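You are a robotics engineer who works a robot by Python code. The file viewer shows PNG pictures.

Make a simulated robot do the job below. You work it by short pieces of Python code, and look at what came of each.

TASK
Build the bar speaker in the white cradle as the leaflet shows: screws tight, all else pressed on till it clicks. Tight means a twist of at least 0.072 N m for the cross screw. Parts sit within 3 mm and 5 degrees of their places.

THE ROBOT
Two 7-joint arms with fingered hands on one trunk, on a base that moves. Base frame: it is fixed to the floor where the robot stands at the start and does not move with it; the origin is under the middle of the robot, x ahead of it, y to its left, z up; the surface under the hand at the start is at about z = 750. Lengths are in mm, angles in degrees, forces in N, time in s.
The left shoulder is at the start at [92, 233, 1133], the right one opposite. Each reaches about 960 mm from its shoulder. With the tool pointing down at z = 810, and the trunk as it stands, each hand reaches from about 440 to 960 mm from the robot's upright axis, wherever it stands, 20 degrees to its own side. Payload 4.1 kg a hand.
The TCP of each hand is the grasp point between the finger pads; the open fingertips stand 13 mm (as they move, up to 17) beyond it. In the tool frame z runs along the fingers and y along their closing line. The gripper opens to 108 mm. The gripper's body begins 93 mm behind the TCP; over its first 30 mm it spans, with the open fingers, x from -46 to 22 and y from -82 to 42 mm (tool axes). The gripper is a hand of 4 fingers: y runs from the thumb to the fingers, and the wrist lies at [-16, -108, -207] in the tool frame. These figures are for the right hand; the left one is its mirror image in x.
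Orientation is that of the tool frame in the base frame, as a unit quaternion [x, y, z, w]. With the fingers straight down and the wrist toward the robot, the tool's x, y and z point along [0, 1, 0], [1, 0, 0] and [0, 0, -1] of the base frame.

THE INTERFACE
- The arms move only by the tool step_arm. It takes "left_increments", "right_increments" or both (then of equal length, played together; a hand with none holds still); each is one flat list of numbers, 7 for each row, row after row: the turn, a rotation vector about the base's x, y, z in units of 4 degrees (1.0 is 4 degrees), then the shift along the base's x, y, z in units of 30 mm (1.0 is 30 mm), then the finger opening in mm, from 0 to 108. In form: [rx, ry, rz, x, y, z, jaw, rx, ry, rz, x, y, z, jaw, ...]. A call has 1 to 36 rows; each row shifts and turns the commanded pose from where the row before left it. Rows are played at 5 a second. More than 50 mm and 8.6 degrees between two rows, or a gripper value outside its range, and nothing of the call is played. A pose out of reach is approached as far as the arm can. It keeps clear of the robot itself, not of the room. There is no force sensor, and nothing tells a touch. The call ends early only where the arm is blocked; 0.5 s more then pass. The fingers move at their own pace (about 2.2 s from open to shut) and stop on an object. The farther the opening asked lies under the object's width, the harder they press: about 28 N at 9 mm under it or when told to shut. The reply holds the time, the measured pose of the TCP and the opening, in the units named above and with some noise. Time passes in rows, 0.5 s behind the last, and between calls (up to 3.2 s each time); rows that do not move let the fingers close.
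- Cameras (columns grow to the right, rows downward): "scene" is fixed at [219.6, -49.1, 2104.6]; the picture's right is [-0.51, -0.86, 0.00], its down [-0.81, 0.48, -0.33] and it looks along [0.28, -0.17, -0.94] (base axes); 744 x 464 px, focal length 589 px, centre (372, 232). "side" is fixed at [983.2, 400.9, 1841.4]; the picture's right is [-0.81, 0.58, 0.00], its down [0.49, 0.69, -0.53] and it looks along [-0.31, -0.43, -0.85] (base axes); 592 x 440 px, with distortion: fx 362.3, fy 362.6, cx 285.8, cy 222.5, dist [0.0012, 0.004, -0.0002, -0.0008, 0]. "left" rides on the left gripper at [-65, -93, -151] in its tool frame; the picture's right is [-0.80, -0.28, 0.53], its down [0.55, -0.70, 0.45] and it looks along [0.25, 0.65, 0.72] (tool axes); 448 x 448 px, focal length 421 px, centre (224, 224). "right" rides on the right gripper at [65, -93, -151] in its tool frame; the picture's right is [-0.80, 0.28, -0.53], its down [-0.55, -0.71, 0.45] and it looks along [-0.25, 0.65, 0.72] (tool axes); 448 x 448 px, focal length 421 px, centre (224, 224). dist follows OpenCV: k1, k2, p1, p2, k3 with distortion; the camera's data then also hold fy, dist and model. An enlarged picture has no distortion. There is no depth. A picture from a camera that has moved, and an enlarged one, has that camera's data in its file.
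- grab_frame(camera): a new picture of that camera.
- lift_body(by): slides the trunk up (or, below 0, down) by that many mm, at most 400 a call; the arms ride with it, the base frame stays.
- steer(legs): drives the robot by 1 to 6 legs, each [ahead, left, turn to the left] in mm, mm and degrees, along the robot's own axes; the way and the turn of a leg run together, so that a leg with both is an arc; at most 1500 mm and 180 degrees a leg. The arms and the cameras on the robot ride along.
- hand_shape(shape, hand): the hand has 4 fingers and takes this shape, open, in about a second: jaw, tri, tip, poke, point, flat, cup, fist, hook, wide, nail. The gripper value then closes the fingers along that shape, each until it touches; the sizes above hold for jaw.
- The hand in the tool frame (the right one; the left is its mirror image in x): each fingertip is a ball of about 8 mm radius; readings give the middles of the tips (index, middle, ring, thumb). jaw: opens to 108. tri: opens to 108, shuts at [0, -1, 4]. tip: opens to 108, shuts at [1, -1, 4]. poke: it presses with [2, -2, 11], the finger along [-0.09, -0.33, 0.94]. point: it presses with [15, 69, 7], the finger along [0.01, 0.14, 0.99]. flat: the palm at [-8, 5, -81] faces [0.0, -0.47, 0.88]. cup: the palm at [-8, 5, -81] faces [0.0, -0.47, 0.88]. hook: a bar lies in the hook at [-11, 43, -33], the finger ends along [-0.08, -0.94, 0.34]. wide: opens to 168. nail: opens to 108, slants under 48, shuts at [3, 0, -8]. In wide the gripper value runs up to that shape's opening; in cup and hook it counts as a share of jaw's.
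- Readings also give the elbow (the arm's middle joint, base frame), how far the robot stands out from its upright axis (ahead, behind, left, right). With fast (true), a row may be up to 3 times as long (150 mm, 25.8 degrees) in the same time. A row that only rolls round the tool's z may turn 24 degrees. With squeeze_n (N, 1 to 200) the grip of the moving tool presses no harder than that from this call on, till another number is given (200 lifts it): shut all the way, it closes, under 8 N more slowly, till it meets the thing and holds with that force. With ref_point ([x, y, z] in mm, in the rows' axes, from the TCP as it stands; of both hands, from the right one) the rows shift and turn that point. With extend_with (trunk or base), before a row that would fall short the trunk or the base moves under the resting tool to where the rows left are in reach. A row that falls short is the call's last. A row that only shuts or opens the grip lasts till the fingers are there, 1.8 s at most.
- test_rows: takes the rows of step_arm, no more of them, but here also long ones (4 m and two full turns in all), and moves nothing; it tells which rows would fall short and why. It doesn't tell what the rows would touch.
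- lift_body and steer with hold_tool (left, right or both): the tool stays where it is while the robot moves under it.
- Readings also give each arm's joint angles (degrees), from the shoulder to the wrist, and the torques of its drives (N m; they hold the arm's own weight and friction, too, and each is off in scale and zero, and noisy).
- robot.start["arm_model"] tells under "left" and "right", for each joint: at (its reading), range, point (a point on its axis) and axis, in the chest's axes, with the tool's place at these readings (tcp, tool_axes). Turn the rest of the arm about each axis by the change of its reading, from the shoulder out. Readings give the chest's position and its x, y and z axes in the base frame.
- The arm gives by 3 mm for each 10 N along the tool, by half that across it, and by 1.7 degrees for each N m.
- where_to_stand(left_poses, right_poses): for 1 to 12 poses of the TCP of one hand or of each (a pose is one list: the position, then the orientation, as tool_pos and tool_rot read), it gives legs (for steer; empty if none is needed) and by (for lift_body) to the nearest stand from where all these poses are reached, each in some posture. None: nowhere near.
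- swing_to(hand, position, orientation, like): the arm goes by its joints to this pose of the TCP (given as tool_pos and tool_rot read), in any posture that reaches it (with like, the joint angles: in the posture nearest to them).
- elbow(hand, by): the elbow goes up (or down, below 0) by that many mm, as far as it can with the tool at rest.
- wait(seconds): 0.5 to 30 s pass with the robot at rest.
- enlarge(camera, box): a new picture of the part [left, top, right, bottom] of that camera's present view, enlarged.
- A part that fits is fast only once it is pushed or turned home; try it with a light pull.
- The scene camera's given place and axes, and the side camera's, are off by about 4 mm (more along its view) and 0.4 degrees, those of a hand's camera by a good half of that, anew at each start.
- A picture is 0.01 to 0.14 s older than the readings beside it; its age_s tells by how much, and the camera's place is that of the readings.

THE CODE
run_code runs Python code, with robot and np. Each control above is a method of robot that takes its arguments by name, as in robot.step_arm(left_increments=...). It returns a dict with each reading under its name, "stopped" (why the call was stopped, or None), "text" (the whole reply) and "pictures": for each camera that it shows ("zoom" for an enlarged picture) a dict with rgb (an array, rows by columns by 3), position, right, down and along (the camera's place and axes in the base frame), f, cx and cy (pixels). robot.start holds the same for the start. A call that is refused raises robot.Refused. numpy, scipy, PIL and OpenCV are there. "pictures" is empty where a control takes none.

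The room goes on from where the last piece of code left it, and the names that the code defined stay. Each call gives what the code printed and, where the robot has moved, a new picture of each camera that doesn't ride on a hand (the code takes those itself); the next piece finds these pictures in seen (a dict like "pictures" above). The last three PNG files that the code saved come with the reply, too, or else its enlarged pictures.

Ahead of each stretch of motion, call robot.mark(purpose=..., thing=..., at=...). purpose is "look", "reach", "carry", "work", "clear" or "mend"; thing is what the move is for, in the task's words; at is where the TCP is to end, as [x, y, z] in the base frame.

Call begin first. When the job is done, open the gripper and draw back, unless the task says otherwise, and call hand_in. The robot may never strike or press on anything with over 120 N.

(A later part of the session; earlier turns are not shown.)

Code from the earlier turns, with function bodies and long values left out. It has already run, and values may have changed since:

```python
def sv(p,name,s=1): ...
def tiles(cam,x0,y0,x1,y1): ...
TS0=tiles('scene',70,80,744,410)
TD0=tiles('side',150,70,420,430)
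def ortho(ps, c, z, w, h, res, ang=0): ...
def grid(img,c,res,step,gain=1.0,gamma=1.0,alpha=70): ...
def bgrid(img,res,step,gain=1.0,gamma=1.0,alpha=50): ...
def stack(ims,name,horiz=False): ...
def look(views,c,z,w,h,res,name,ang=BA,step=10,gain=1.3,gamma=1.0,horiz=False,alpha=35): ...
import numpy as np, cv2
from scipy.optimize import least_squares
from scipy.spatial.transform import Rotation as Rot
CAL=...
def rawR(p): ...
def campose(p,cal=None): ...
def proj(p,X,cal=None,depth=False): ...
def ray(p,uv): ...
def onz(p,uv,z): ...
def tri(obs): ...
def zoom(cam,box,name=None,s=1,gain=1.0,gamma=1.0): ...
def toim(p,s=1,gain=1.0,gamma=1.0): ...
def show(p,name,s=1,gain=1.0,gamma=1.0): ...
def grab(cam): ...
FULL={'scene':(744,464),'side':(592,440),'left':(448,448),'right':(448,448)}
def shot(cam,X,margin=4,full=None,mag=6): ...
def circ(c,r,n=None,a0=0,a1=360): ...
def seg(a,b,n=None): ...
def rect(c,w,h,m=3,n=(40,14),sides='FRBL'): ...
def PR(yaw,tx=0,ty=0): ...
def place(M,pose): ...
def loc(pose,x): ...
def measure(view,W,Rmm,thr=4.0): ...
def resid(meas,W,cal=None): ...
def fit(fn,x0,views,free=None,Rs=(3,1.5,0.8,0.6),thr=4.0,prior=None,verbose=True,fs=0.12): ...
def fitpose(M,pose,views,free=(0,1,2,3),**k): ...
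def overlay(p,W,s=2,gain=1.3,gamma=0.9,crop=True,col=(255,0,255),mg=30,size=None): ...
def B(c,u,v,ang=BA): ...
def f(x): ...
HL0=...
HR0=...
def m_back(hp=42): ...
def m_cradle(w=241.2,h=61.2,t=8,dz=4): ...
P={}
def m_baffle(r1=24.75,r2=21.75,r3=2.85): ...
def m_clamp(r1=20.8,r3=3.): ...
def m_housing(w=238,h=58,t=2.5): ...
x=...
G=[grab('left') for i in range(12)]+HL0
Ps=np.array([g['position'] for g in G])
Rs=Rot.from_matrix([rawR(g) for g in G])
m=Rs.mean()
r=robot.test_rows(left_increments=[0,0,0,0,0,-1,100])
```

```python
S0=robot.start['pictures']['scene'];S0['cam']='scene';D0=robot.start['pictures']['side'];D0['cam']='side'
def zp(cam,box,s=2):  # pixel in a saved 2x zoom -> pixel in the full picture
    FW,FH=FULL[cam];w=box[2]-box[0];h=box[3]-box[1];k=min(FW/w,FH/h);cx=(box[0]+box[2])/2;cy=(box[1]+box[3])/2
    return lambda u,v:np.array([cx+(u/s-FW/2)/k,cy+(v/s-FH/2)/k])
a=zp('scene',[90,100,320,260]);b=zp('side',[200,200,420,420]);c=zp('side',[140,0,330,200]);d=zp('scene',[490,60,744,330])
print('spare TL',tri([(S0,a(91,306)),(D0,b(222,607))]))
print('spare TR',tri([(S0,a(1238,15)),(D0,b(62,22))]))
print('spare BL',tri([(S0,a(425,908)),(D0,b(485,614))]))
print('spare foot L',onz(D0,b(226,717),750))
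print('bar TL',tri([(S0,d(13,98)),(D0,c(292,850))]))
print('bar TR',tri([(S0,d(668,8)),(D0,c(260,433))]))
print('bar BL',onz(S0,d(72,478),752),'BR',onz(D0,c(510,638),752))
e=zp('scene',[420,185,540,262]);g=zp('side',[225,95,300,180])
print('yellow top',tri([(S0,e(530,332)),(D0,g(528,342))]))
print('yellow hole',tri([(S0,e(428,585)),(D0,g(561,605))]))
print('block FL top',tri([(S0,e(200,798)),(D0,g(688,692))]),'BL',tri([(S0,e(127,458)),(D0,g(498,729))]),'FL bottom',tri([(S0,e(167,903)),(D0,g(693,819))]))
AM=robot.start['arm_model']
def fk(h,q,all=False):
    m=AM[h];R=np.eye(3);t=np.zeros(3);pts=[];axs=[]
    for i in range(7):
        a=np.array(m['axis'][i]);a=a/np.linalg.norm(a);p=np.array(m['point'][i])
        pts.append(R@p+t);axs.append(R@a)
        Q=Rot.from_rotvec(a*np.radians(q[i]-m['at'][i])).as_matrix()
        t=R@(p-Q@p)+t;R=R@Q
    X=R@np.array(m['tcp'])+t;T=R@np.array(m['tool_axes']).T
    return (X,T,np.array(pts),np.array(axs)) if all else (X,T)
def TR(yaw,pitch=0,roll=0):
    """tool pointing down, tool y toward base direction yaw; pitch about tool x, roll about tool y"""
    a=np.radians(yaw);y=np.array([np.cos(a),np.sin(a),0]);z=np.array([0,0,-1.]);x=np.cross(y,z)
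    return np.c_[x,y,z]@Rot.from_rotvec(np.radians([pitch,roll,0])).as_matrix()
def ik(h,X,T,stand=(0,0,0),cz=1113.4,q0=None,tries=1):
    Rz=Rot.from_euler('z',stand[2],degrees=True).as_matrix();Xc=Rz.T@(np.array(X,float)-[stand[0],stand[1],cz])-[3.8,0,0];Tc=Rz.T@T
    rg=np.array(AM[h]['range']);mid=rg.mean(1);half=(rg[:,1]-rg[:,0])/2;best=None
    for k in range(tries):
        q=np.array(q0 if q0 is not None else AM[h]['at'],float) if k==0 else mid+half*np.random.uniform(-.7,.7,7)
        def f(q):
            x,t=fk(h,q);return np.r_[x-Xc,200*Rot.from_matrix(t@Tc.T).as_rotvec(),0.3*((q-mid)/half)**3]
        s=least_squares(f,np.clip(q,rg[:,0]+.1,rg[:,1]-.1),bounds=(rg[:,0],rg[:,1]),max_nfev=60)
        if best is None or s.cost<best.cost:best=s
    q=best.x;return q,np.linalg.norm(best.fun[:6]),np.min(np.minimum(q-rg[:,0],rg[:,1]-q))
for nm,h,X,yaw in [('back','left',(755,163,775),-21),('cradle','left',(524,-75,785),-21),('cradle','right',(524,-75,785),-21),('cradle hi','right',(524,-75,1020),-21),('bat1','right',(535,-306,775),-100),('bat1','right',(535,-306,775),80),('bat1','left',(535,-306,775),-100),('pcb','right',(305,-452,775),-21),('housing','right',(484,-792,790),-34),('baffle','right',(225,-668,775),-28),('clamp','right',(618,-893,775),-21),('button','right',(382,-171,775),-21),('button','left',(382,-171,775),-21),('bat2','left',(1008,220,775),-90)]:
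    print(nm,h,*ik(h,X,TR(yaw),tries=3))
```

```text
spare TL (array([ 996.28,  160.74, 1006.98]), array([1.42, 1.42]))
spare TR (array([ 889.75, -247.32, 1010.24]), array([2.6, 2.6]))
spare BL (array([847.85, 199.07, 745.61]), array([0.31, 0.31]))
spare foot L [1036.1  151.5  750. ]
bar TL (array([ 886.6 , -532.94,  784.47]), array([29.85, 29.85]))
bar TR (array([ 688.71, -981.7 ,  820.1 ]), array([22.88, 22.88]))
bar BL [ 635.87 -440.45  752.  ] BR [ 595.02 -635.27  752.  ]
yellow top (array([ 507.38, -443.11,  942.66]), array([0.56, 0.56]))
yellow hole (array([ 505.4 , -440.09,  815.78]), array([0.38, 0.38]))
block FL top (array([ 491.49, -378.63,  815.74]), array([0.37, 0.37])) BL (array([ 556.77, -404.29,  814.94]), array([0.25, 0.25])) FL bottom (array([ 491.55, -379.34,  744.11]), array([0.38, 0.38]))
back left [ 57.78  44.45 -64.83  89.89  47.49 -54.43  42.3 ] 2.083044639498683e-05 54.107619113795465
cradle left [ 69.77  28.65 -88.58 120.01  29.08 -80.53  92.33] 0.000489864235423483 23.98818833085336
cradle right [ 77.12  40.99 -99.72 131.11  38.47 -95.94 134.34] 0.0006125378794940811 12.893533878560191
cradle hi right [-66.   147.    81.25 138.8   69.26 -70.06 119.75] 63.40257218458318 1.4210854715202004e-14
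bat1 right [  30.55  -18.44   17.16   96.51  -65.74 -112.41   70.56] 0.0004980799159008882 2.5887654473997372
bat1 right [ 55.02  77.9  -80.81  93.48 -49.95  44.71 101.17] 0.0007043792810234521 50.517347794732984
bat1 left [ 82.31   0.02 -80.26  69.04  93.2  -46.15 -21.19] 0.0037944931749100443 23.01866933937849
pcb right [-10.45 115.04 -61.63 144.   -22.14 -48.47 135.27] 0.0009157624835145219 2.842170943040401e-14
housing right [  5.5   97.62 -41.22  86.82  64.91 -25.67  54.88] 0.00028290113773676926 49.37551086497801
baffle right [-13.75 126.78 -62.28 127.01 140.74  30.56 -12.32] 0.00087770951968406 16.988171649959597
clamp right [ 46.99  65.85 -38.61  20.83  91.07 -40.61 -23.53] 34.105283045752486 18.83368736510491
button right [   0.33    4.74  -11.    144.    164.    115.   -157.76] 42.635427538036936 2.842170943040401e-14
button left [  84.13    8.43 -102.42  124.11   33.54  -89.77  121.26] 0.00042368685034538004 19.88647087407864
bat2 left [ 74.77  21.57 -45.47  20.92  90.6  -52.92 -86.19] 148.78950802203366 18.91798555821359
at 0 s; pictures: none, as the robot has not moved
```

```python
mot=r'''
from scipy.spatial.transform import Slerp
LOG=[];CMD={};LAST={}
def rd(r,h):
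    return np.array(r[h+'_tool_pos']),Rot.from_quat(r[h+'_tool_rot']).as_matrix()
def ypr(R):
    yaw=np.degrees(np.arctan2(R[1,1],R[0,1]));d=np.degrees(Rot.from_matrix(TR(yaw).T@R).as_rotvec());return np.array([yaw,d[0],d[1]])
def rep(r,hs=('left','right')):
    LAST.clear();LAST.update(r);LOG.append({k:v for k,v in r.items() if k not in('pictures','text')})
    if r['stopped']:print('STOPPED',r['stopped'],'|',r['text'][:300])
    for h in hs:
        X,R=rd(r,h);print(h,'t',r['t'],'pos',X,'ypr',ypr(R),'err',X-CMD[h][0],'w',r[h+'_gripper_width'])
        print('   tips',np.array(r[h+'_fingertips']).tolist(),'q',r[h+'_joint angles'],'chest',r['chest position'][2])
    return r
def plan(h,wps,v=40,rad=40,acc=14,vend=None,w=7.5):
    """wps: (pos,R or None,jaw or None); gives poses per row on a rounded path"""
    Xs=[CMD[h][0]];Rs=[CMD[h][1]];Js=[CMD[h][2]]
    for wp in wps:
        wp=list(wp)+[None]*(3-len(wp))
        Xs.append(Xs[-1] if wp[0] is None else np.array(wp[0],float));Rs.append(Rs[-1] if wp[1] is None else wp[1]);Js.append(Js[-1] if wp[2] is None else wp[2])
    Xs=np.array(Xs);RR=Rot.from_matrix(Rs);n=len(Xs)-1
    L=np.maximum(np.linalg.norm(np.diff(Xs,axis=0),axis=1),1e-6)
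    def lin(t):
        i=np.minimum(t.astype(int),n-1);return Xs[i]+(Xs[i+1]-Xs[i])*(t-i)[:,None]
    t=np.linspace(0,n,400*n+1);X=lin(t)
    rads=rad if np.ndim(rad) else [rad]*(n-1)
    for k in range(1,n):
        r=min(rads[k-1],0.5*L[k-1],0.5*L[k])
        if r<0.1:continue
        t0=k-r/L[k-1];t1=k+r/L[k];A,Bq=lin(np.array([t0,t1]));m=(t>t0)&(t<t1)
        s=np.where(t[m]<k,0.5*(t[m]-t0)/(k-t0),0.5+0.5*(t[m]-k)/(t1-k))[:,None];X[m]=(1-s)**2*A+2*s*(1-s)*Xs[k]+s**2*Bq
    sl=Slerp(np.arange(n+1),RR);Rt=sl(t);J=np.interp(t,np.arange(n+1),Js)
    ds=np.maximum(np.maximum(np.linalg.norm(np.diff(X,axis=0),axis=1),np.degrees((Rt[1:]*Rt[:-1].inv()).magnitude())*40/w),np.abs(np.diff(J))*v/25)+1e-9
    S=np.r_[0,np.cumsum(ds)];ve=vend or min(v,acc/2)
    vv=np.minimum(v,np.minimum(np.sqrt(2*acc*S+min(v,acc/2)**2),np.sqrt(2*acc*(S[-1]-S)*(1 if vend is None else 0.5)+ve**2)))
    T=np.r_[0,np.cumsum(ds/(0.5*(vv[1:]+vv[:-1])))];N=max(1,int(np.ceil(T[-1]-1e-6)))
    tt=np.clip(np.interp(np.arange(1,N+1)*T[-1]/N,T,t),0,n)
    return [(np.array([np.interp(a,t,X[:,j]) for j in range(3)]),sl(a).as_matrix(),float(np.interp(a,t,J))) for a in tt]
def torows(h,ps,start=None):
    X,R,J=start or CMD[h];o=[]
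    for x,r,j in ps:
        o+=list(np.degrees(Rot.from_matrix(r@R.T).as_rotvec())/4)+list((x-X)/30)+[float(np.clip(j,0,108))];X,R=x,r
    return [float(a) for a in o]
def play(pl,quiet=False,**kw):
    n=max(len(p) for p in pl.values());pl={h:p+[p[-1]]*(n-len(p)) for h,p in pl.items()}
    k=int(np.ceil(n/36));st=int(np.ceil(n/k))
    for i in range(0,n,st):
        r=robot.step_arm(**{h+'_increments':torows(h,p[i:i+st]) for h,p in pl.items()},**kw)
        for h,p in pl.items():CMD[h]=p[i:i+st][-1]
        if r['stopped']:
            rep(r,tuple(pl));raise RuntimeError('stopped: '+str(r['stopped']))
    return rep(r,() if quiet else tuple(pl))
def test(h,ps):
    X=CMD[h]
    if len(ps)>36:ps=ps[1::2]+([ps[-1]] if len(ps)%2 else [])
    return robot.test_rows(**{h+'_increments':torows(h,ps)})['text']
def go(h,wps,v=40,rad=40,acc=14,vend=None,check=False,hold=0,quiet=False,**kw):
    ps=plan(h,wps,v,rad,acc,vend);ps+=[ps[-1]]*hold
    if check:
        tx=test(h,ps)
        if not tx.startswith('every row'):raise RuntimeError(tx)
    return play({h:ps},quiet,**kw)
def jaw(h,j,n=1,**kw): return play({h:[(CMD[h][0],CMD[h][1],j)]*n},**kw)
def mark(p,t,at): robot.mark(purpose=p,thing=t,at=[round(float(a),1) for a in at])
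def tips(h,r=None):
    r=r or LAST;X,R=rd(r,h);return np.array(r[h+'_fingertips'])@R.T+X
'''
open('mot.py','w').write(mot);exec(mot)
CMD['left']=(np.array([674.3,4.8,1035.2]),TR(0),108);CMD['right']=(np.array([480.1,-474.3,1001.4]),TR(0),108)
mark('reach','back plate',(755,162,775))
r=rep(robot.hand_shape(shape='tri',hand='left'))
print(r['text'])
g=grab('left');print(g['position'],g['along'])
r=go('left',[((722,112,945),TR(-14),92)],check=True)
L1=grab('left');print(L1['position'],L1['along']);show(L1,'a.png',2,1.5)
```

```text
left t 0.9 pos [ 674.2    4.9 1035.8] ypr [0.   0.08 0.08] err [-0.1  0.1  0.6] w 105.2
   tips [[-10.3, 61.2, 4.2], [10.9, 61.1, 4.1], [26.7, -7.5, -56.6], [7.3, -61.8, 1.0]] q [90.2, 39.6, -68.4, 107.1, 61.1, -90.5, 84.9] chest 1113.4
right t 0.9 pos [ 480.  -474.1 1001.9] ypr [0.   0.16 0.16] err [-0.1  0.2  0.5] w 107.8
   tips [[9.2, 61.7, 4.3], [-10.7, 62.9, 3.9], [-28.4, 62.2, -0.1], [-7.1, -61.2, 2.2]] q [-1.1, 146.5, -34.4, 131.5, 45.9, -0.5, 87.4] chest 1113.4
t: 0.9
left_tool_pos: [674.2, 4.9, 1035.8]
left_tool_rot: [0.707, 0.707, 0.0, -0.001]
left_gripper_width: 105.2
left_shape: tri
left_fingertips: [[-10.3, 61.2, 4.2], [10.9, 61.1, 4.1], [26.7, -7.5, -56.6], [7.3, -61.8, 1.0]]
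left_joint angles: [90.2, 39.6, -68.4, 107.1, 61.1, -90.5, 84.9]
left_joint torques: [25.62, 7.07, 11.08, -1.5, -1.4, 0.03, 0.21]
left_elbow: [454.7, 346.0, 1180.1]
right_tool_pos: [480.0, -474.1, 1001.9]
right_tool_rot: [0.707, 0.707, 0.0, -0.002]
right_gripper_width: 107.8
right_shape: jaw
right_fingertips: [[9.2, 61.7, 4.3], [-10.7, 62.9, 3.9], [-28.4, 62.2, -0.1], [-7.1, -61.2, 2.2]]
right_joint angles: [-1.1, 146.5, -34.4, 131.5, 45.9, -0.5, 87.4]
right_joint torques: [10.69, 9.96, 6.08, -5.22, 0.04, -0.16, 0.07]
right_elbow: [99.2, -467.3, 1421.4]
trunk travel left (down, up): [-619.0, 321.0]
robot x, y, heading: [0.5, -1.5, 0.3]
stands out: [756.0, 289.0, 401.0, 556.0]
chest position: [3.8, -1.8, 1113.4]
chest axes: [[1.0, 0.0, -0.0035], [0.0, 1.0, 0.0014], [0.0035, -0.0014, 1.0]]
[ 581.6  -60.7 1186.7] [ 0.65  0.25 -0.72]
left t 3.2 pos [721.2 113.1 945.7] ypr [-14.13   0.18   0.14] err [-0.8  1.1  0.7] w 92.3
   tips [[-8.1, 54.0, 5.2], [9.1, 52.8, 3.9], [26.7, -8.2, -59.7], [6.3, -53.4, 2.7]] q [77.4, 51.3, -69.6, 105.5, 57.4, -69.4, 61.5] chest 1113.3
[ 615.5   72.1 1096.5] [ 0.69  0.08 -0.72]
at 3 s; pictures: scene, side, a.png
```

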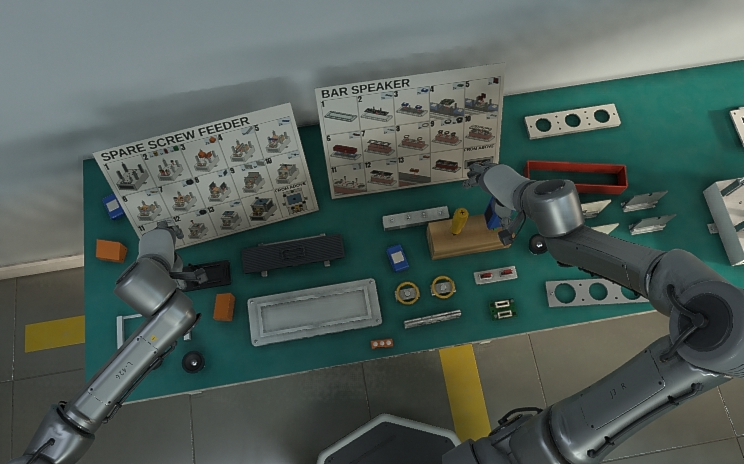

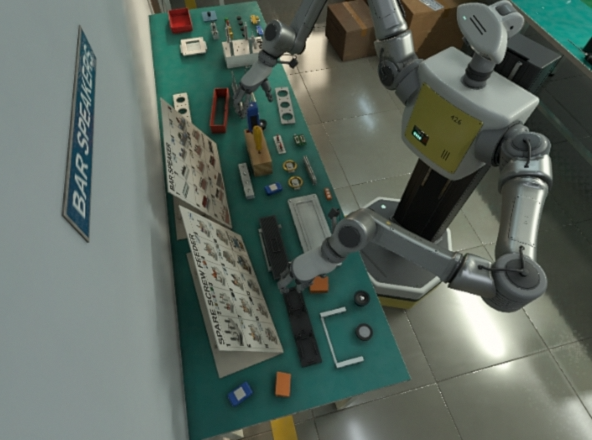

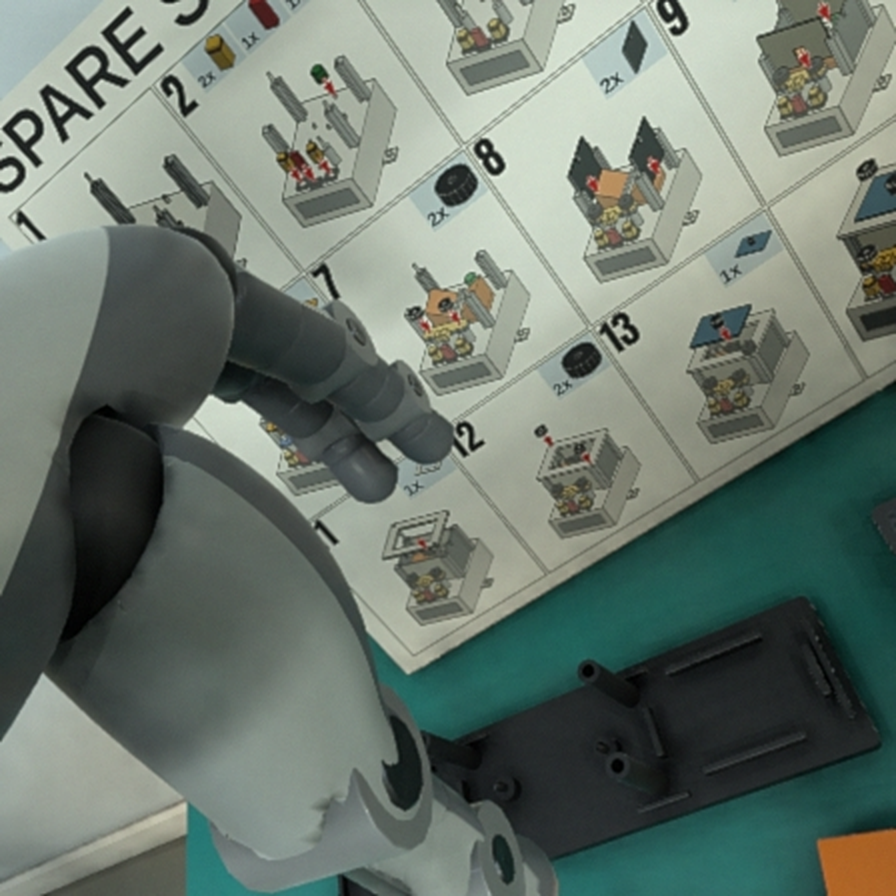

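```python
HL1=[zoom('left',[290,280,448,438]),zoom('left',[200,310,338,448]),zoom('left',[145,165,255,275])]
TS1=tiles('scene',180,225,400,355);TD1=tiles('side',250,190,350,290)
tp=tips('left')[[0,1,3]]
FS1=shot('scene',tp,8);FD1=shot('side',tp,8)
def sph(p,X,r=8,n=40):
    d=X-campose(p)[0];d/=np.linalg.norm(d);a=np.cross(d,[0.3,0.5,0.8]);a/=np.linalg.norm(a);b=np.cross(d,a);t=np.linspace(0,2*np.pi,n,endpoint=False)[:,None]
    return np.hstack([X+r*(np.cos(t)*a+np.sin(t)*b),-np.sin(t)*a+np.cos(t)*b])
stack([overlay(p,np.vstack([sph(p,x) for x in tp]),size=700,gain=1.6) for p in (FD1,HL1[2])],'a.png',True)
stack([overlay(p,place(m_back(42.5),P['back']),1.5,2.2,crop=False) for p in HL1[:2]],'b.png',True)
```

```text
at 3 s; pictures: a.png, b.png
```

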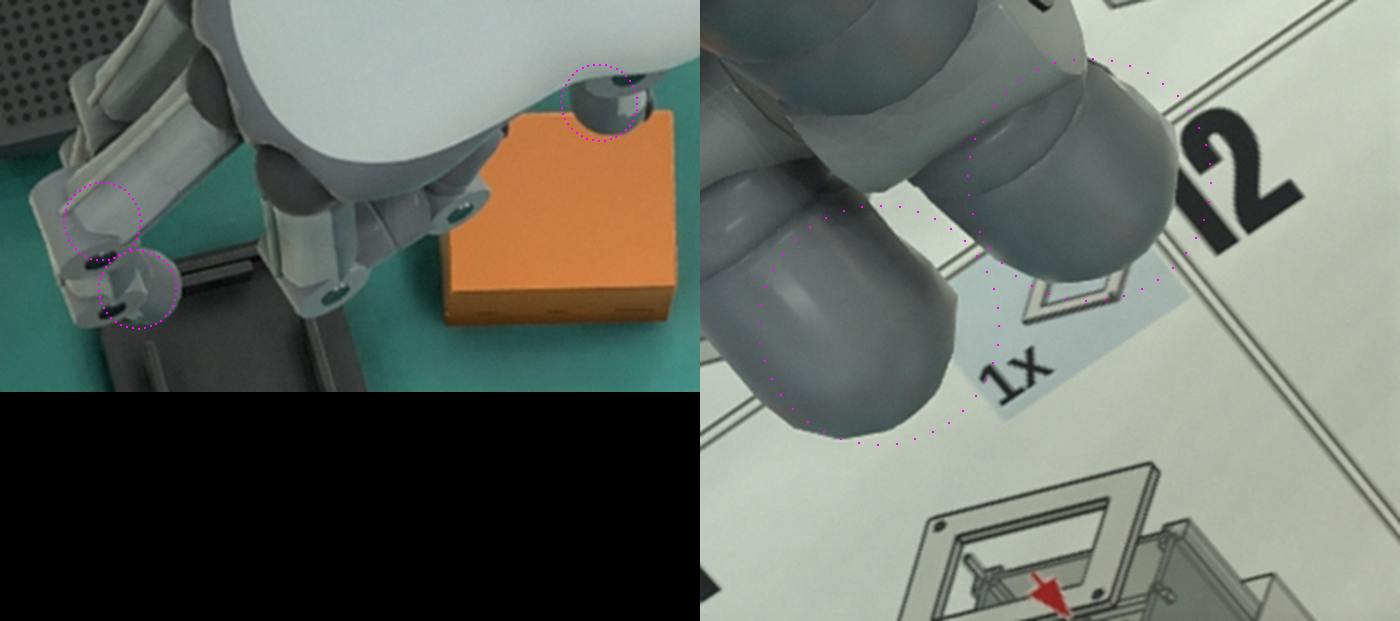

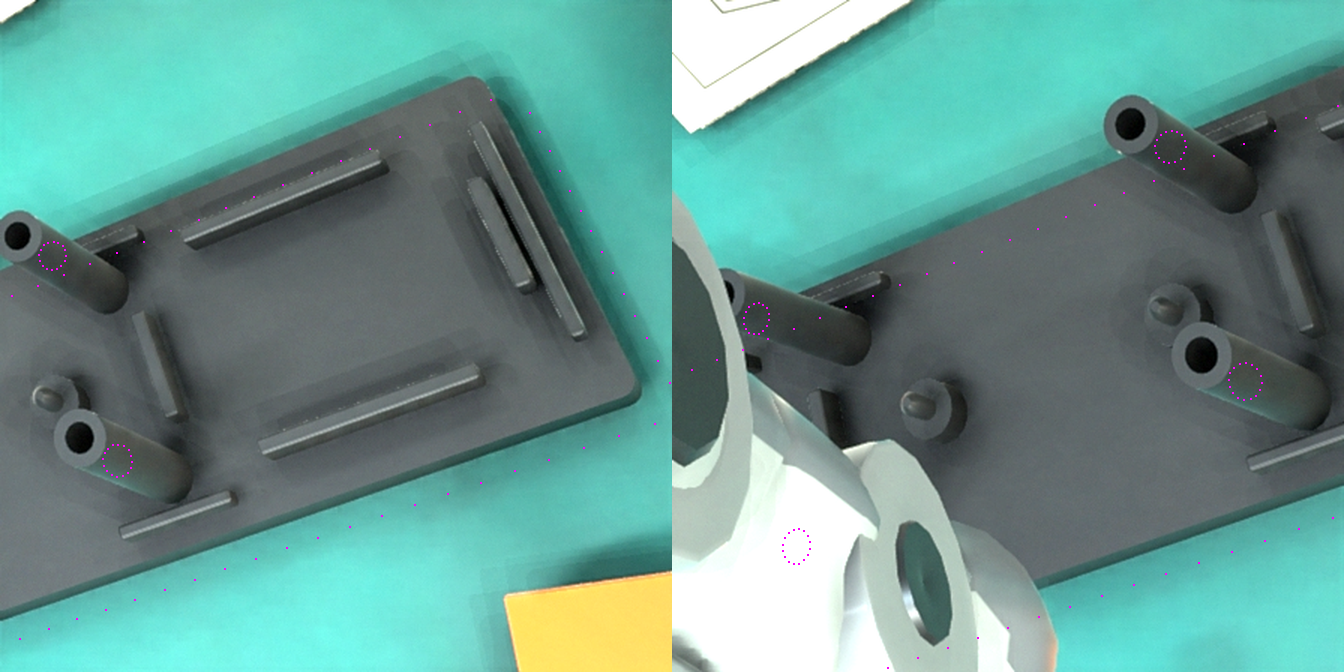

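```python
ba=r'''
from scipy.sparse import lil_matrix
try: DB
except NameError: DB=[];PTS=[];ADJ={};BP={}
def sid(p): return (p['cam'],)+tuple(np.round(p['position'],1))
def addobs(key,M,view,pose=None,Rs=(2,1,0.6),free=(0,1,3),thr=4.0,sig=0.1,tol=0.25):
    """fit this view alone, keep its edge points as observations of the static part key"""
    pose=np.array(BP[key] if pose is None else pose,float)[:6]
    x,ms=fit(lambda x,k:place(M,x),pose,[view],free,Rs=Rs,thr=thr,verbose=False)
    W=place(M,x);N=0;new=[]
    for m in ms[0]:
        ok=np.abs(resid([m],W))<tol
        if ok.sum()>3:
            p={k:v for k,v in m[0].items() if k not in('rgb','_f','adj')};new.append(dict(p=p,key=key,M=M[m[1][ok],:3],q=m[2][ok],n=m[3][ok]));N+=ok.sum()
    for o in new:o['w']=1/(sig*np.sqrt(max(N/10,1)))
    DB.extend(new);print(key,(view if isinstance(view,dict) else view[0])['cam'],N,'/',len(M),x[:4]-BP[key][:4]);return x
def runba(sp=0.35,sr=0.06,verbose=True):
    cams=['scene','side','left','right'];keys=sorted({o['key'] for o in DB});stops=sorted({sid(o['p']) for o in DB if o['p']['cam'] in('left','right')})
    ci={c:6*i for i,c in enumerate(cams)};ki={k:24+4*i for i,k in enumerate(keys)};si={s:24+4*len(keys)+6*i for i,s in enumerate(stops)}
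    x=np.concatenate([CAL[c] for c in cams]+[BP[k][:4] for k in keys]+[ADJ.get(s,np.zeros(6)) for s in stops])
    sg=np.r_[[.25,.25,.25,2.5,2.5,5]*2,[.15,.15,.15,1.6,1.6,2.5]*2,[1e3]*(4*len(keys)),[sr,sr,sr,sp,sp,sp]*len(stops)];mu=np.zeros(len(x));mu[24:24+4*len(keys)]=x[24:24+4*len(keys)]
    def ro(o,x):
        p=dict(o['p']);c=p['cam'];cal={c:x[ci[c]:ci[c]+6]}
        if 'X' in o:
            uv,z=proj(p,o['X'],cal,True);return (uv-o['q'])*z/p['f']*o['w']
        if sid(p) in si:p['adj']=x[si[sid(p)]:si[sid(p)]+6];p['pivot']=p['position']+190*p['along']
        k=ki[o['key']];ps=np.r_[x[k:k+4],BP[o['key']][4:6]]
        uv,z=proj(p,loc(ps,o['M']),cal,True);return ((uv-o['q'])*o['n']).sum(1)*z/p['f']*o['w']
    def cols(o):
        c=list(range(ci[o['p']['cam']],ci[o['p']['cam']]+6))
        if 'X' in o:return c
        c+=list(range(ki[o['key']],ki[o['key']]+4))
        if sid(o['p']) in si:c+=list(range(si[sid(o['p'])],si[sid(o['p'])]+6))
        return c
    for it in range(4):
        H=np.diag(1/sg**2);g=(x-mu)/sg**2
        for o in DB+PTS:
            r=ro(o,x);c=cols(o);J=np.zeros((len(r),len(c)))
            for j,cc in enumerate(c):
                y=x.copy();y[cc]+=1e-3;J[:,j]=(ro(o,y)-r)/1e-3
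            w=np.ones(len(r)) if (it<2 or 'X' in o) else 1/(1+(r/o['w']/0.3)**2)
            H[np.ix_(c,c)]+=J.T@(J*w[:,None]);g[c]+=J.T@(r*w)
        dx=-np.linalg.solve(H,g);x=x+dx
        if it>1 and np.abs(dx).max()<0.01:break
    sd=np.sqrt(np.diag(np.linalg.inv(H)))
    for c in cams:
        CAL[c]=x[ci[c]:ci[c]+6].copy()
        if verbose:print(c,CAL[c],'sd',sd[ci[c]:ci[c]+6])
    for k in keys:
        BP[k]=np.r_[x[ki[k]:ki[k]+4],BP[k][4:6]]
        if verbose:print(k,BP[k][:4],'sd',sd[ki[k]:ki[k]+4])
    for s in stops:ADJ[s]=x[si[s]:si[s]+6].copy()
    if verbose:
        for s in stops[-12:]:print(s[0],np.array(s[1:]),ADJ[s])
        rr=[(round(float(np.sqrt(np.mean((ro(o,x)/o['w'])**2))),2),o.get('key','pt'),o['p']['cam']) for o in DB+PTS];print('worst',sorted(rr)[::-1][:8])
def addpt(p,X,q,sig=0.8):
    PTS.append(dict(p={k:v for k,v in p.items() if k not in('rgb','_f','adj')},X=np.array(X,float),q=np.array(q,float),w=1/sig))
def useadj(ps):
    for p in ps:
        if sid(p) in ADJ:p['adj']=ADJ[sid(p)];p['pivot']=p['position']+190*p['along']
'''
open('ba.py','w').write(ba);exec(ba)
for k in P:BP[k]=np.array(P[k][:6])
def m_posts(hp=42.5): return np.vstack([circ((a,b,hp),r,18) for a in(-39,39) for b in(-18,18) for r in(2.5,4.5)])
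# dims of the back plate from the hand view and the fixed views separately
x,_=fit(lambda x,k:place(np.vstack([rect((0,0,0),240,60,5)]+[circ((a,b,x[6]),x[7],18) for a in(-39,39) for b in(-18,18)]),x),np.r_[BP['back']+[6,3.7,0,0,0,0],42.5,2.5],[HL1[:2]],[0,1,2,3,6,7],Rs=(2,1,.5,.4))
x,_=fit(lambda x,k:place(np.vstack([rect((0,0,0),240,60,5)]+[circ((a,b,x[6]),x[7],18) for a in(-39,39) for b in(-18,18)]),x),np.r_[BP['back']+[6,3.7,0,0,0,0],42.5,2.5],[HL0[:1]],[0,1,2,3,6,7],Rs=(2,1,.5,.4))
x,_=fit(lambda x,k:place(np.vstack([rect((0,0,0),240,60,5)]+[circ((a,b,x[6]),x[7],18) for a in(-39,39) for b in(-18,18)]),x),np.r_[BP['back'],42.5,2.5],[TS0],[0,1,2,3,6,7],Rs=(1,.5,.4))
x,_=fit(lambda x,k:place(np.vstack([rect((0,0,0),240,60,5)]+[circ((a,b,x[6]),x[7],18) for a in(-39,39) for b in(-18,18)]),x),np.r_[BP['back'],42.5,2.5],[TD0],[0,1,2,3,6,7],Rs=(1,.5,.4))
x,_=fit(lambda x,k:place(m_cradle(*x[6:]),x),P['cradle'],[TS1,TD1],[0,1,2,3,6,7,8,9],Rs=(1,.7))
x,_=fit(lambda x,k:place(rect((0,0,0),x[6],x[7],4),x),np.r_[BP['grille'],240,60],[TS1,TD1],[0,1,2,3],Rs=(2,1,.7))
stack([overlay(TD0,place(m_back(42.5),P['back']),2,2.5),overlay(TD1,place(rect((0,0,0),240,60,4),x),2,2.2)],'a.png',True)
```

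```text
[761.38 163.96 758.87 -21.23   0.     0.    42.19   2.46] inliers [(107, 180, 0.04)]
[758.48 162.58 765.3  -21.25   0.     0.    40.31   2.69] inliers [(55, 180, 0.04)]
[755.67 161.97 754.91 -21.15   0.     0.    42.75   2.46] inliers [(132, 180, 0.02)]
[756.04 162.36 757.32 -21.18   0.     0.    43.1    2.3 ] inliers [(167, 180, 0.09)]
[524.43 -75.62 764.55 -21.17   0.     0.   241.47  61.53   7.71   4.08] inliers [(293, 324, 0.03), (165, 324, 0.09)]
[670.67 -99.97 768.53 -21.18   0.     0.   240.    60.  ] inliers [(107, 108, 0.02), (29, 108, 0.38)]
at 3 s; pictures: a.png
```

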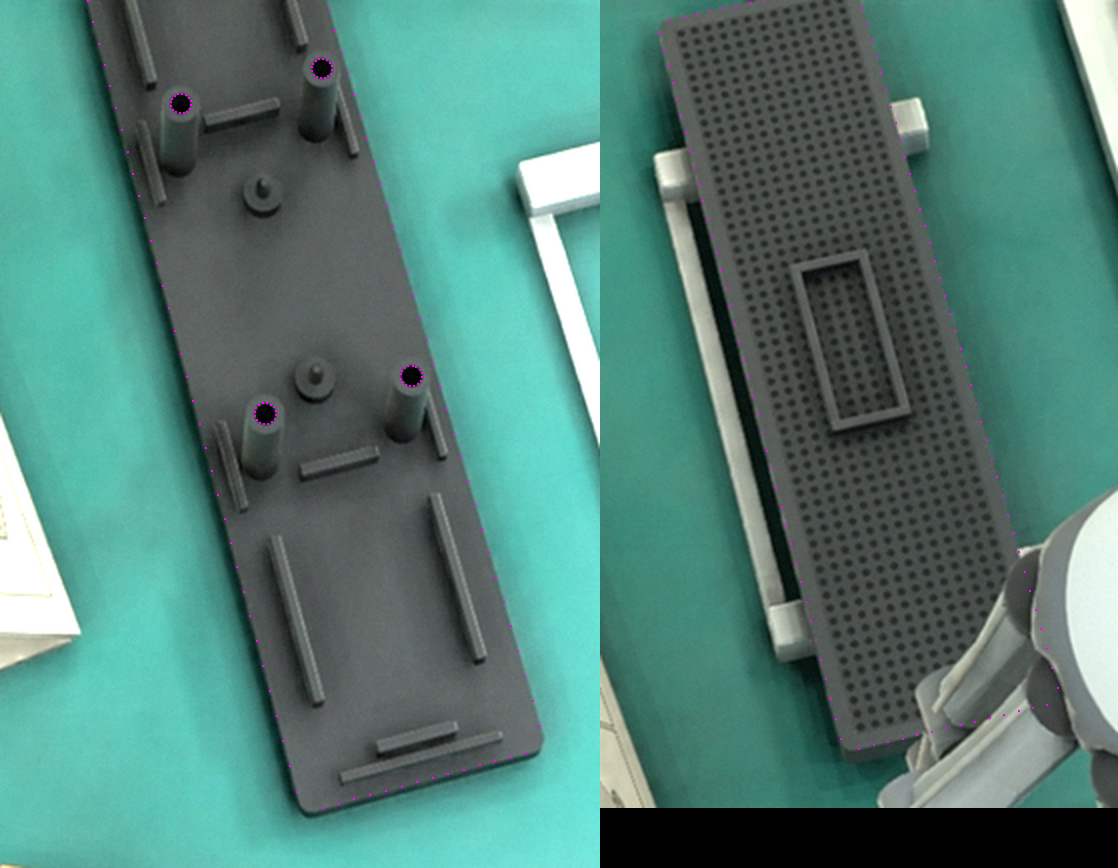

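```python
ext=r'''
def md(M,mode=0): return np.c_[M[:,:6],np.full(len(M),mode)] if (M.shape[1]==6 or mode) else M
def cat(*Ms): return np.vstack([md(M) for M in Ms])
def place(M,pose):
    R=PR(*pose[3:6]); return np.hstack([M[:,:3]@R.T+np.asarray(pose[:3]),M[:,3:6]@R.T,M[:,6:]])
def vis(p,W):
    if W.shape[1]<7:return np.ones(len(W),bool)
    d=campose(p)[0]-W[:,:3];s=W[:,4]*d[:,0]-W[:,3]*d[:,1];return (W[:,6]==0)|(W[:,6]*s>0)
def slab(w,h,t,m=5,c=(0,0,0),n=(40,14)):
    return cat(md(rect(c,w,h,m,n),-1),md(rect((c[0],c[1],c[2]-t),w,h,m,n),1))
def disc(r,t,c=(0,0,0),n=60): return cat(md(circ(c,r,n),-1),md(circ((c[0],c[1],c[2]-t),r,n),1))
'''
lib=open('lib.py').read().replace("m[z<20]=-1;","m[(z<20)|~vis(p,W)]=-1;").replace("uv=proj(p,W[:,:3]);h,w=p['rgb'].shape[:2]\n    lo=","W=W[vis(p,W)];uv=proj(p,W[:,:3]);h,w=p['rgb'].shape[:2]\n    lo=")+ext
open('lib.py','w').write(lib);exec(lib)
def m_back(t=6,hp=42): return cat(slab(240,60,t),*[circ((a,b,hp),2.45,18) for a in(-39,39) for b in(-18,18)])
def m_grille(t=8): return slab(240,60,t)
def m_bar(t=22): return cat(md(rect((0,0,0),160,30,4),0),md(rect((0,0,-t),160,30,4),1))
def m_clamp(t=13): return cat(slab(240,60,t),*[circ((a,0,0),20.78,60) for a in(-78,0,78)],*[circ((a,b,0),2.9,14) for a in(-39,39) for b in(-18,0,18)],*[circ((a,0,0),2.9,14) for a in(-111,111)])
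def m_baffle(t=5): return cat(slab(240,60,t),circ((-78,0,0),24.75,60),circ((78,0,0),24.75,60),circ((0,0,0),21.75,60),*[circ((a,b,0),2.9,14) for a in(-39,39) for b in(-18,18)])
def m_cradle(t=12): return cat(rect((0,0,0),241.4,61.4,3),rect((0,0,0),257,77,3),slab(298,110,t,12,(0,0,-4.1)))
def m_housing(t=42): return cat(slab(240,60,t,5),md(rect((0,0,0),234,54,4),1))
for k,m,t in [('back',m_back,6),('grille',m_grille,7),('bar',m_bar,22),('clamp',m_clamp,13),('baffle',m_baffle,5),('cradle',m_cradle,10),('housing',m_housing,42)]:
    vs=[TS1,TD1] if k in('grille','cradle') else [TS0,TD0]
    print(k,end=' ');x,_=fit(lambda x,i:place(m(x[6]),x),np.r_[BP[k][:6],t],vs,[0,1,2,3,6],Rs=(2,1,.7,.5));P[k]=x;print('   bottom',x[2]-x[6])
```

```text
back [755.51 161.95 755.83 -21.17   0.     0.     8.18] inliers [(133, 288, 0.06), (140, 288, 0.11)]
   bottom 747.6532384593089
grille [670.79 -99.99 768.31 -21.19   0.     0.     9.17] inliers [(87, 216, 0.05), (58, 216, 0.19)]
   bottom 759.1362253269381
bar [ 597.6  -398.63  770.24  -21.2     0.      0.     21.93] inliers [(149, 216, 0.06), (112, 216, 0.09)]
   bottom 748.3133394607021
clamp [ 618.04 -892.76  759.15  -21.32    0.      0.     12.38] inliers [(385, 508, 0.05), (203, 508, 0.2)]
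   bottom 746.7704752731848
baffle [ 224.93 -668.09  757.22  -27.83    0.      0.      4.95] inliers [(276, 452, 0.06), (295, 452, 0.18)]
   bottom 752.2706307732877
cradle [524.44 -75.64 764.61 -21.17   0.     0.    12.24] inliers [(294, 432, 0.06), (200, 432, 0.09)]
   bottom 752.3755936469947
housing [ 484.42 -791.3   790.98  -33.95    0.      0.     43.36] inliers [(116, 324, 0.09), (141, 324, 0.11)]
   bottom 747.6133938990997
at 3 s; pictures: none, as the robot has not moved
```

```python
MOD={'back':m_back(8),'grille':m_grille(9),'bar':m_bar(22),'clamp':m_clamp(12),'baffle':m_baffle(5),'cradle':m_cradle(12),'housing':m_housing(42)}
DB.clear();PTS.clear()
for k in MOD:
    BP[k]=P[k][:6].copy()
    for v in ([TS1,TD1] if k in('grille','cradle') else [TS0,TD0]):
        if k=='housing':continue
        addobs(k,MOD[k],v,Rs=(1,.7,.5),free=(0,1,2,3))
addobs('back',MOD['back'],HL1[:2],np.r_[761.38,163.96,758.87,-21.23,0,0],Rs=(1.5,.7,.4),free=(0,1,2,3))
addobs('back',MOD['back'],HL0[:1],np.r_[761.38,163.96,758.87,-21.23,0,0],Rs=(2,1,.7,.4),free=(0,1,2,3))
x=addobs('grille',MOD['grille'],HL0[1],BP['grille']+[7,3,0,0,0,0],Rs=(2,1,.7,.4),free=(0,1,3))
x2=addobs('bar',MOD['bar'],HR0[0],BP['bar']+[-2,-5,0,0,0,0],Rs=(2,1,.7,.4),free=(0,1,3))
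x3=addobs('clamp',MOD['clamp'],HR0[1],BP['clamp']+[-1,-6.4,0,0,0,0],Rs=(2,1,.7,.4),free=(0,1,2,3))
stack([overlay(HL0[1],place(MOD['grille'],x),1.1,2,crop=False),overlay(HR0[0],place(MOD['bar'],x2),1.1,1.5,crop=False),overlay(HR0[1],place(MOD['clamp'],x3),1.1,1.2,crop=False)],'a.png',True)
runba()
stack([overlay(p,np.vstack([sph(p,x) for x in tp]),size=700,gain=1.6) for p in (FD1,HL1[2])],'b.png',True)
```

```text
back scene 137 / 288 [ 0.99  0.41 -2.52  0.06]
back side 131 / 288 [-0.18 -0.18 -0.68 -0.02]
grille scene 87 / 216 [-0.11  0.03  0.23  0.01]
grille side 71 / 216 [1.16 1.72 4.13 0.01]
bar scene 149 / 216 [-0.23  0.24  0.79  0.01]
bar side 108 / 216 [ 0.08  0.03  0.19 -0.05]
clamp scene 382 / 508 [-0.44  0.87  1.35 -0.  ]
clamp side 166 / 508 [0.7  2.04 1.63 0.02]
baffle scene 278 / 452 [0.02 0.3  0.86 0.01]
baffle side 269 / 452 [-0.78 -0.76 -0.93  0.02]
cradle scene 295 / 432 [ 0.12  0.05 -0.53  0.  ]
cradle side 208 / 432 [ 0.87  0.78  2.04 -0.01]
back left 110 / 288 [ 6.29  2.26  2.27 -0.06]
back left 66 / 288 [ 5.43  2.28  3.15 -0.03]
grille left 29 / 216 [ 6.3   3.06  0.   -0.15]
bar right 88 / 216 [-1.41 -3.68  0.    0.08]
clamp right 153 / 508 [-3.6  -1.58  3.98  0.13]
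scene [ 0.12 -0.01  0.45  1.27 -0.52  0.45] sd [0.05 0.04 0.08 1.23 1.37 1.42]
side [ 0.13 -0.13 -0.17 -1.4   0.87 -2.35] sd [0.03 0.06 0.07 1.4  1.22 1.28]
left [-0.04  0.06  0.    2.86  0.19 -2.47] sd [0.08 0.09 0.08 1.11 1.04 1.36]
right [ 0.18 -0.05  0.13 -0.84 -3.46  0.85] sd [0.1  0.09 0.08 1.12 1.11 1.48]
back [758.08 161.65 758.39 -21.24] sd [1.15 1.01 1.34 0.08]
baffle [ 226.76 -667.33  759.09  -27.89] sd [1.41 1.17 1.43 0.09]
bar [ 599.6  -398.57  772.23  -21.28] sd [1.21 0.99 1.34 0.09]
clamp [ 619.49 -892.57  761.    -21.38] sd [1.62 1.   1.41 0.09]
cradle [526.85 -75.65 766.46 -21.24] sd [1.11 1.01 1.35 0.08]
grille [ 673.06 -100.14  770.84  -21.27] sd [1.11 0.99 1.33 0.08]
left [ 582.   -60.5 1186.5] [ 0.03  0.    0.01 -0.02  0.18 -0.18]
left [ 615.5   72.1 1096.5] [-0.02  0.   -0.01 -0.13 -0.27  0.14]
right [ 386.9 -409.5 1151.7] [ 0.02 -0.01 -0.01  0.12  0.12  0.04]
worst [(0.18, 'back', 'side'), (0.17, 'back', 'side'), (0.16, 'bar', 'side'), (0.15, 'grille', 'side'), (0.14, 'cradle', 'side'), (0.14, 'clamp', 'side'), (0.13, 'baffle', 'side'), (0.12, 'grille', 'side')]
at 3 s; pictures: a.png, b.png
```

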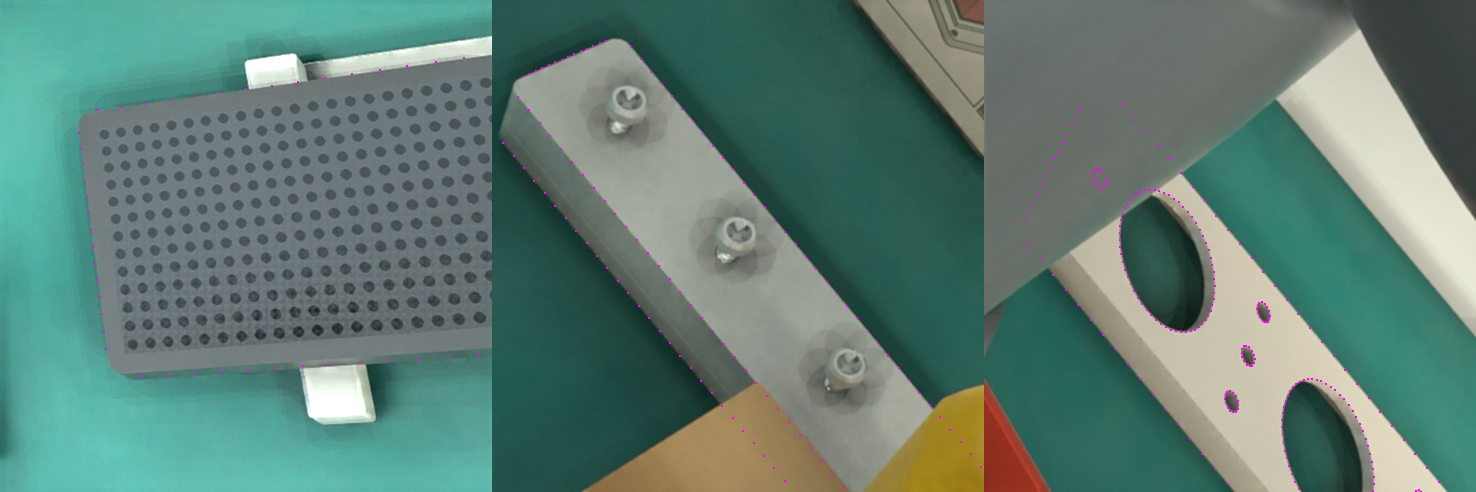

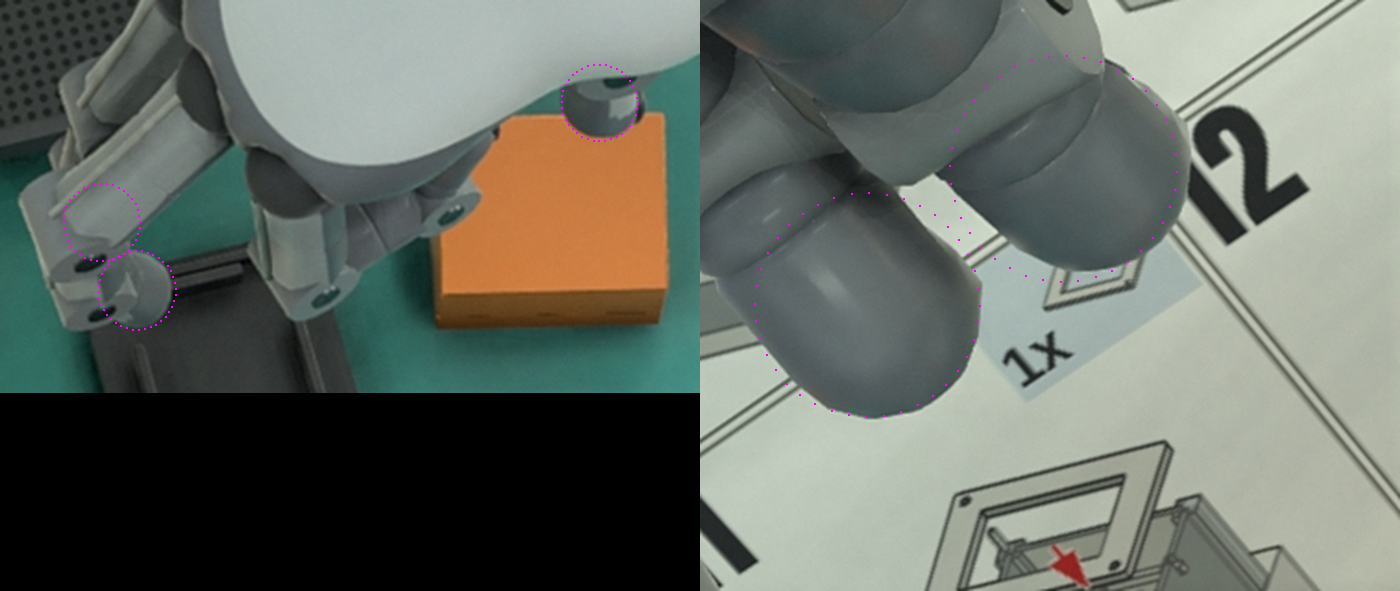

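```python
b=BP['back']
r=go('left',[((b[0],b[1],835),TR(b[3]),78),((b[0],b[1],800),TR(b[3]),74)],check=True)
L2=grab('left');show(L2,'a.png',2,1.8)
HL2=[shot('left',loc(b,[(a0,-30,0),(a0,30,0),(a1,-30,0),(a1,30,0),(39,18,42)]),full=L2) for a0,a1 in[(10,120),(-60,45)]]
x=addobs('back',MOD['back'],HL2,Rs=(1.5,.7,.4),free=(0,1,2,3));runba()
stack([overlay(p,place(MOD['back'],BP['back']),1.5,2.2,crop=False) for p in HL2],'b.png',True)
```

```text
left t 4.9 pos [756.1 163.3 801.6] ypr [-21.35   0.19   0.13] err [-1.98  1.65  1.6 ] w 74.4
   tips [[-8.5, 44.8, 4.8], [9.7, 43.5, 3.8], [26.7, -8.2, -59.7], [5.4, -45.1, 2.8]] q [65.9, 49.3, -73.9, 93.1, 52.4, -50.9, 47.3] chest 1110.2
back left 77 / 288 [-0.47  0.87  0.05  0.07]
scene [ 0.12 -0.03  0.42  0.75 -0.67  0.48] sd [0.05 0.04 0.07 1.19 1.36 1.4 ]
side [ 0.13 -0.14 -0.19 -1.14  1.5  -2.87] sd [0.03 0.06 0.07 1.32 1.17 1.26]
left [-0.03 -0.02  0.    2.68  0.14 -2.04] sd [0.07 0.08 0.07 1.05 0.96 1.32]
right [ 0.21 -0.06  0.12 -1.04 -4.07  1.13] sd [0.1  0.09 0.08 1.11 1.07 1.46]
back [758.48 162.4  758.41 -21.21] sd [1.05 0.91 1.33 0.08]
baffle [ 227.58 -666.88  759.06  -27.86] sd [1.34 1.15 1.42 0.08]
bar [ 600.29 -397.92  772.21  -21.25] sd [1.13 0.92 1.33 0.08]
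clamp [ 620.45 -891.93  760.95  -21.35] sd [1.55 0.93 1.4  0.08]
cradle [527.37 -75.03 766.46 -21.21] sd [1.03 0.95 1.34 0.08]
grille [673.6  -99.44 770.84 -21.24] sd [1.03 0.91 1.32 0.08]
left [ 582.   -60.5 1186.5] [ 0.02  0.02  0.02 -0.09  0.19 -0.21]
left [ 615.5   72.1 1096.5] [-0.01  0.03  0.   -0.31 -0.02  0.16]
left [646.2 136.5 952.8] [-0.01 -0.05 -0.01  0.22 -0.31  0.01]
right [ 386.9 -409.5 1151.7] [ 0.02 -0.01 -0.    0.14  0.14  0.04]
worst [(0.18, 'back', 'side'), (0.17, 'back', 'side'), (0.16, 'grille', 'side'), (0.16, 'bar', 'side'), (0.14, 'cradle', 'side'), (0.14, 'clamp', 'side'), (0.13, 'baffle', 'side'), (0.12, 'grille', 'side')]
at 5 s; pictures: scene, side, a.png, b.png
```

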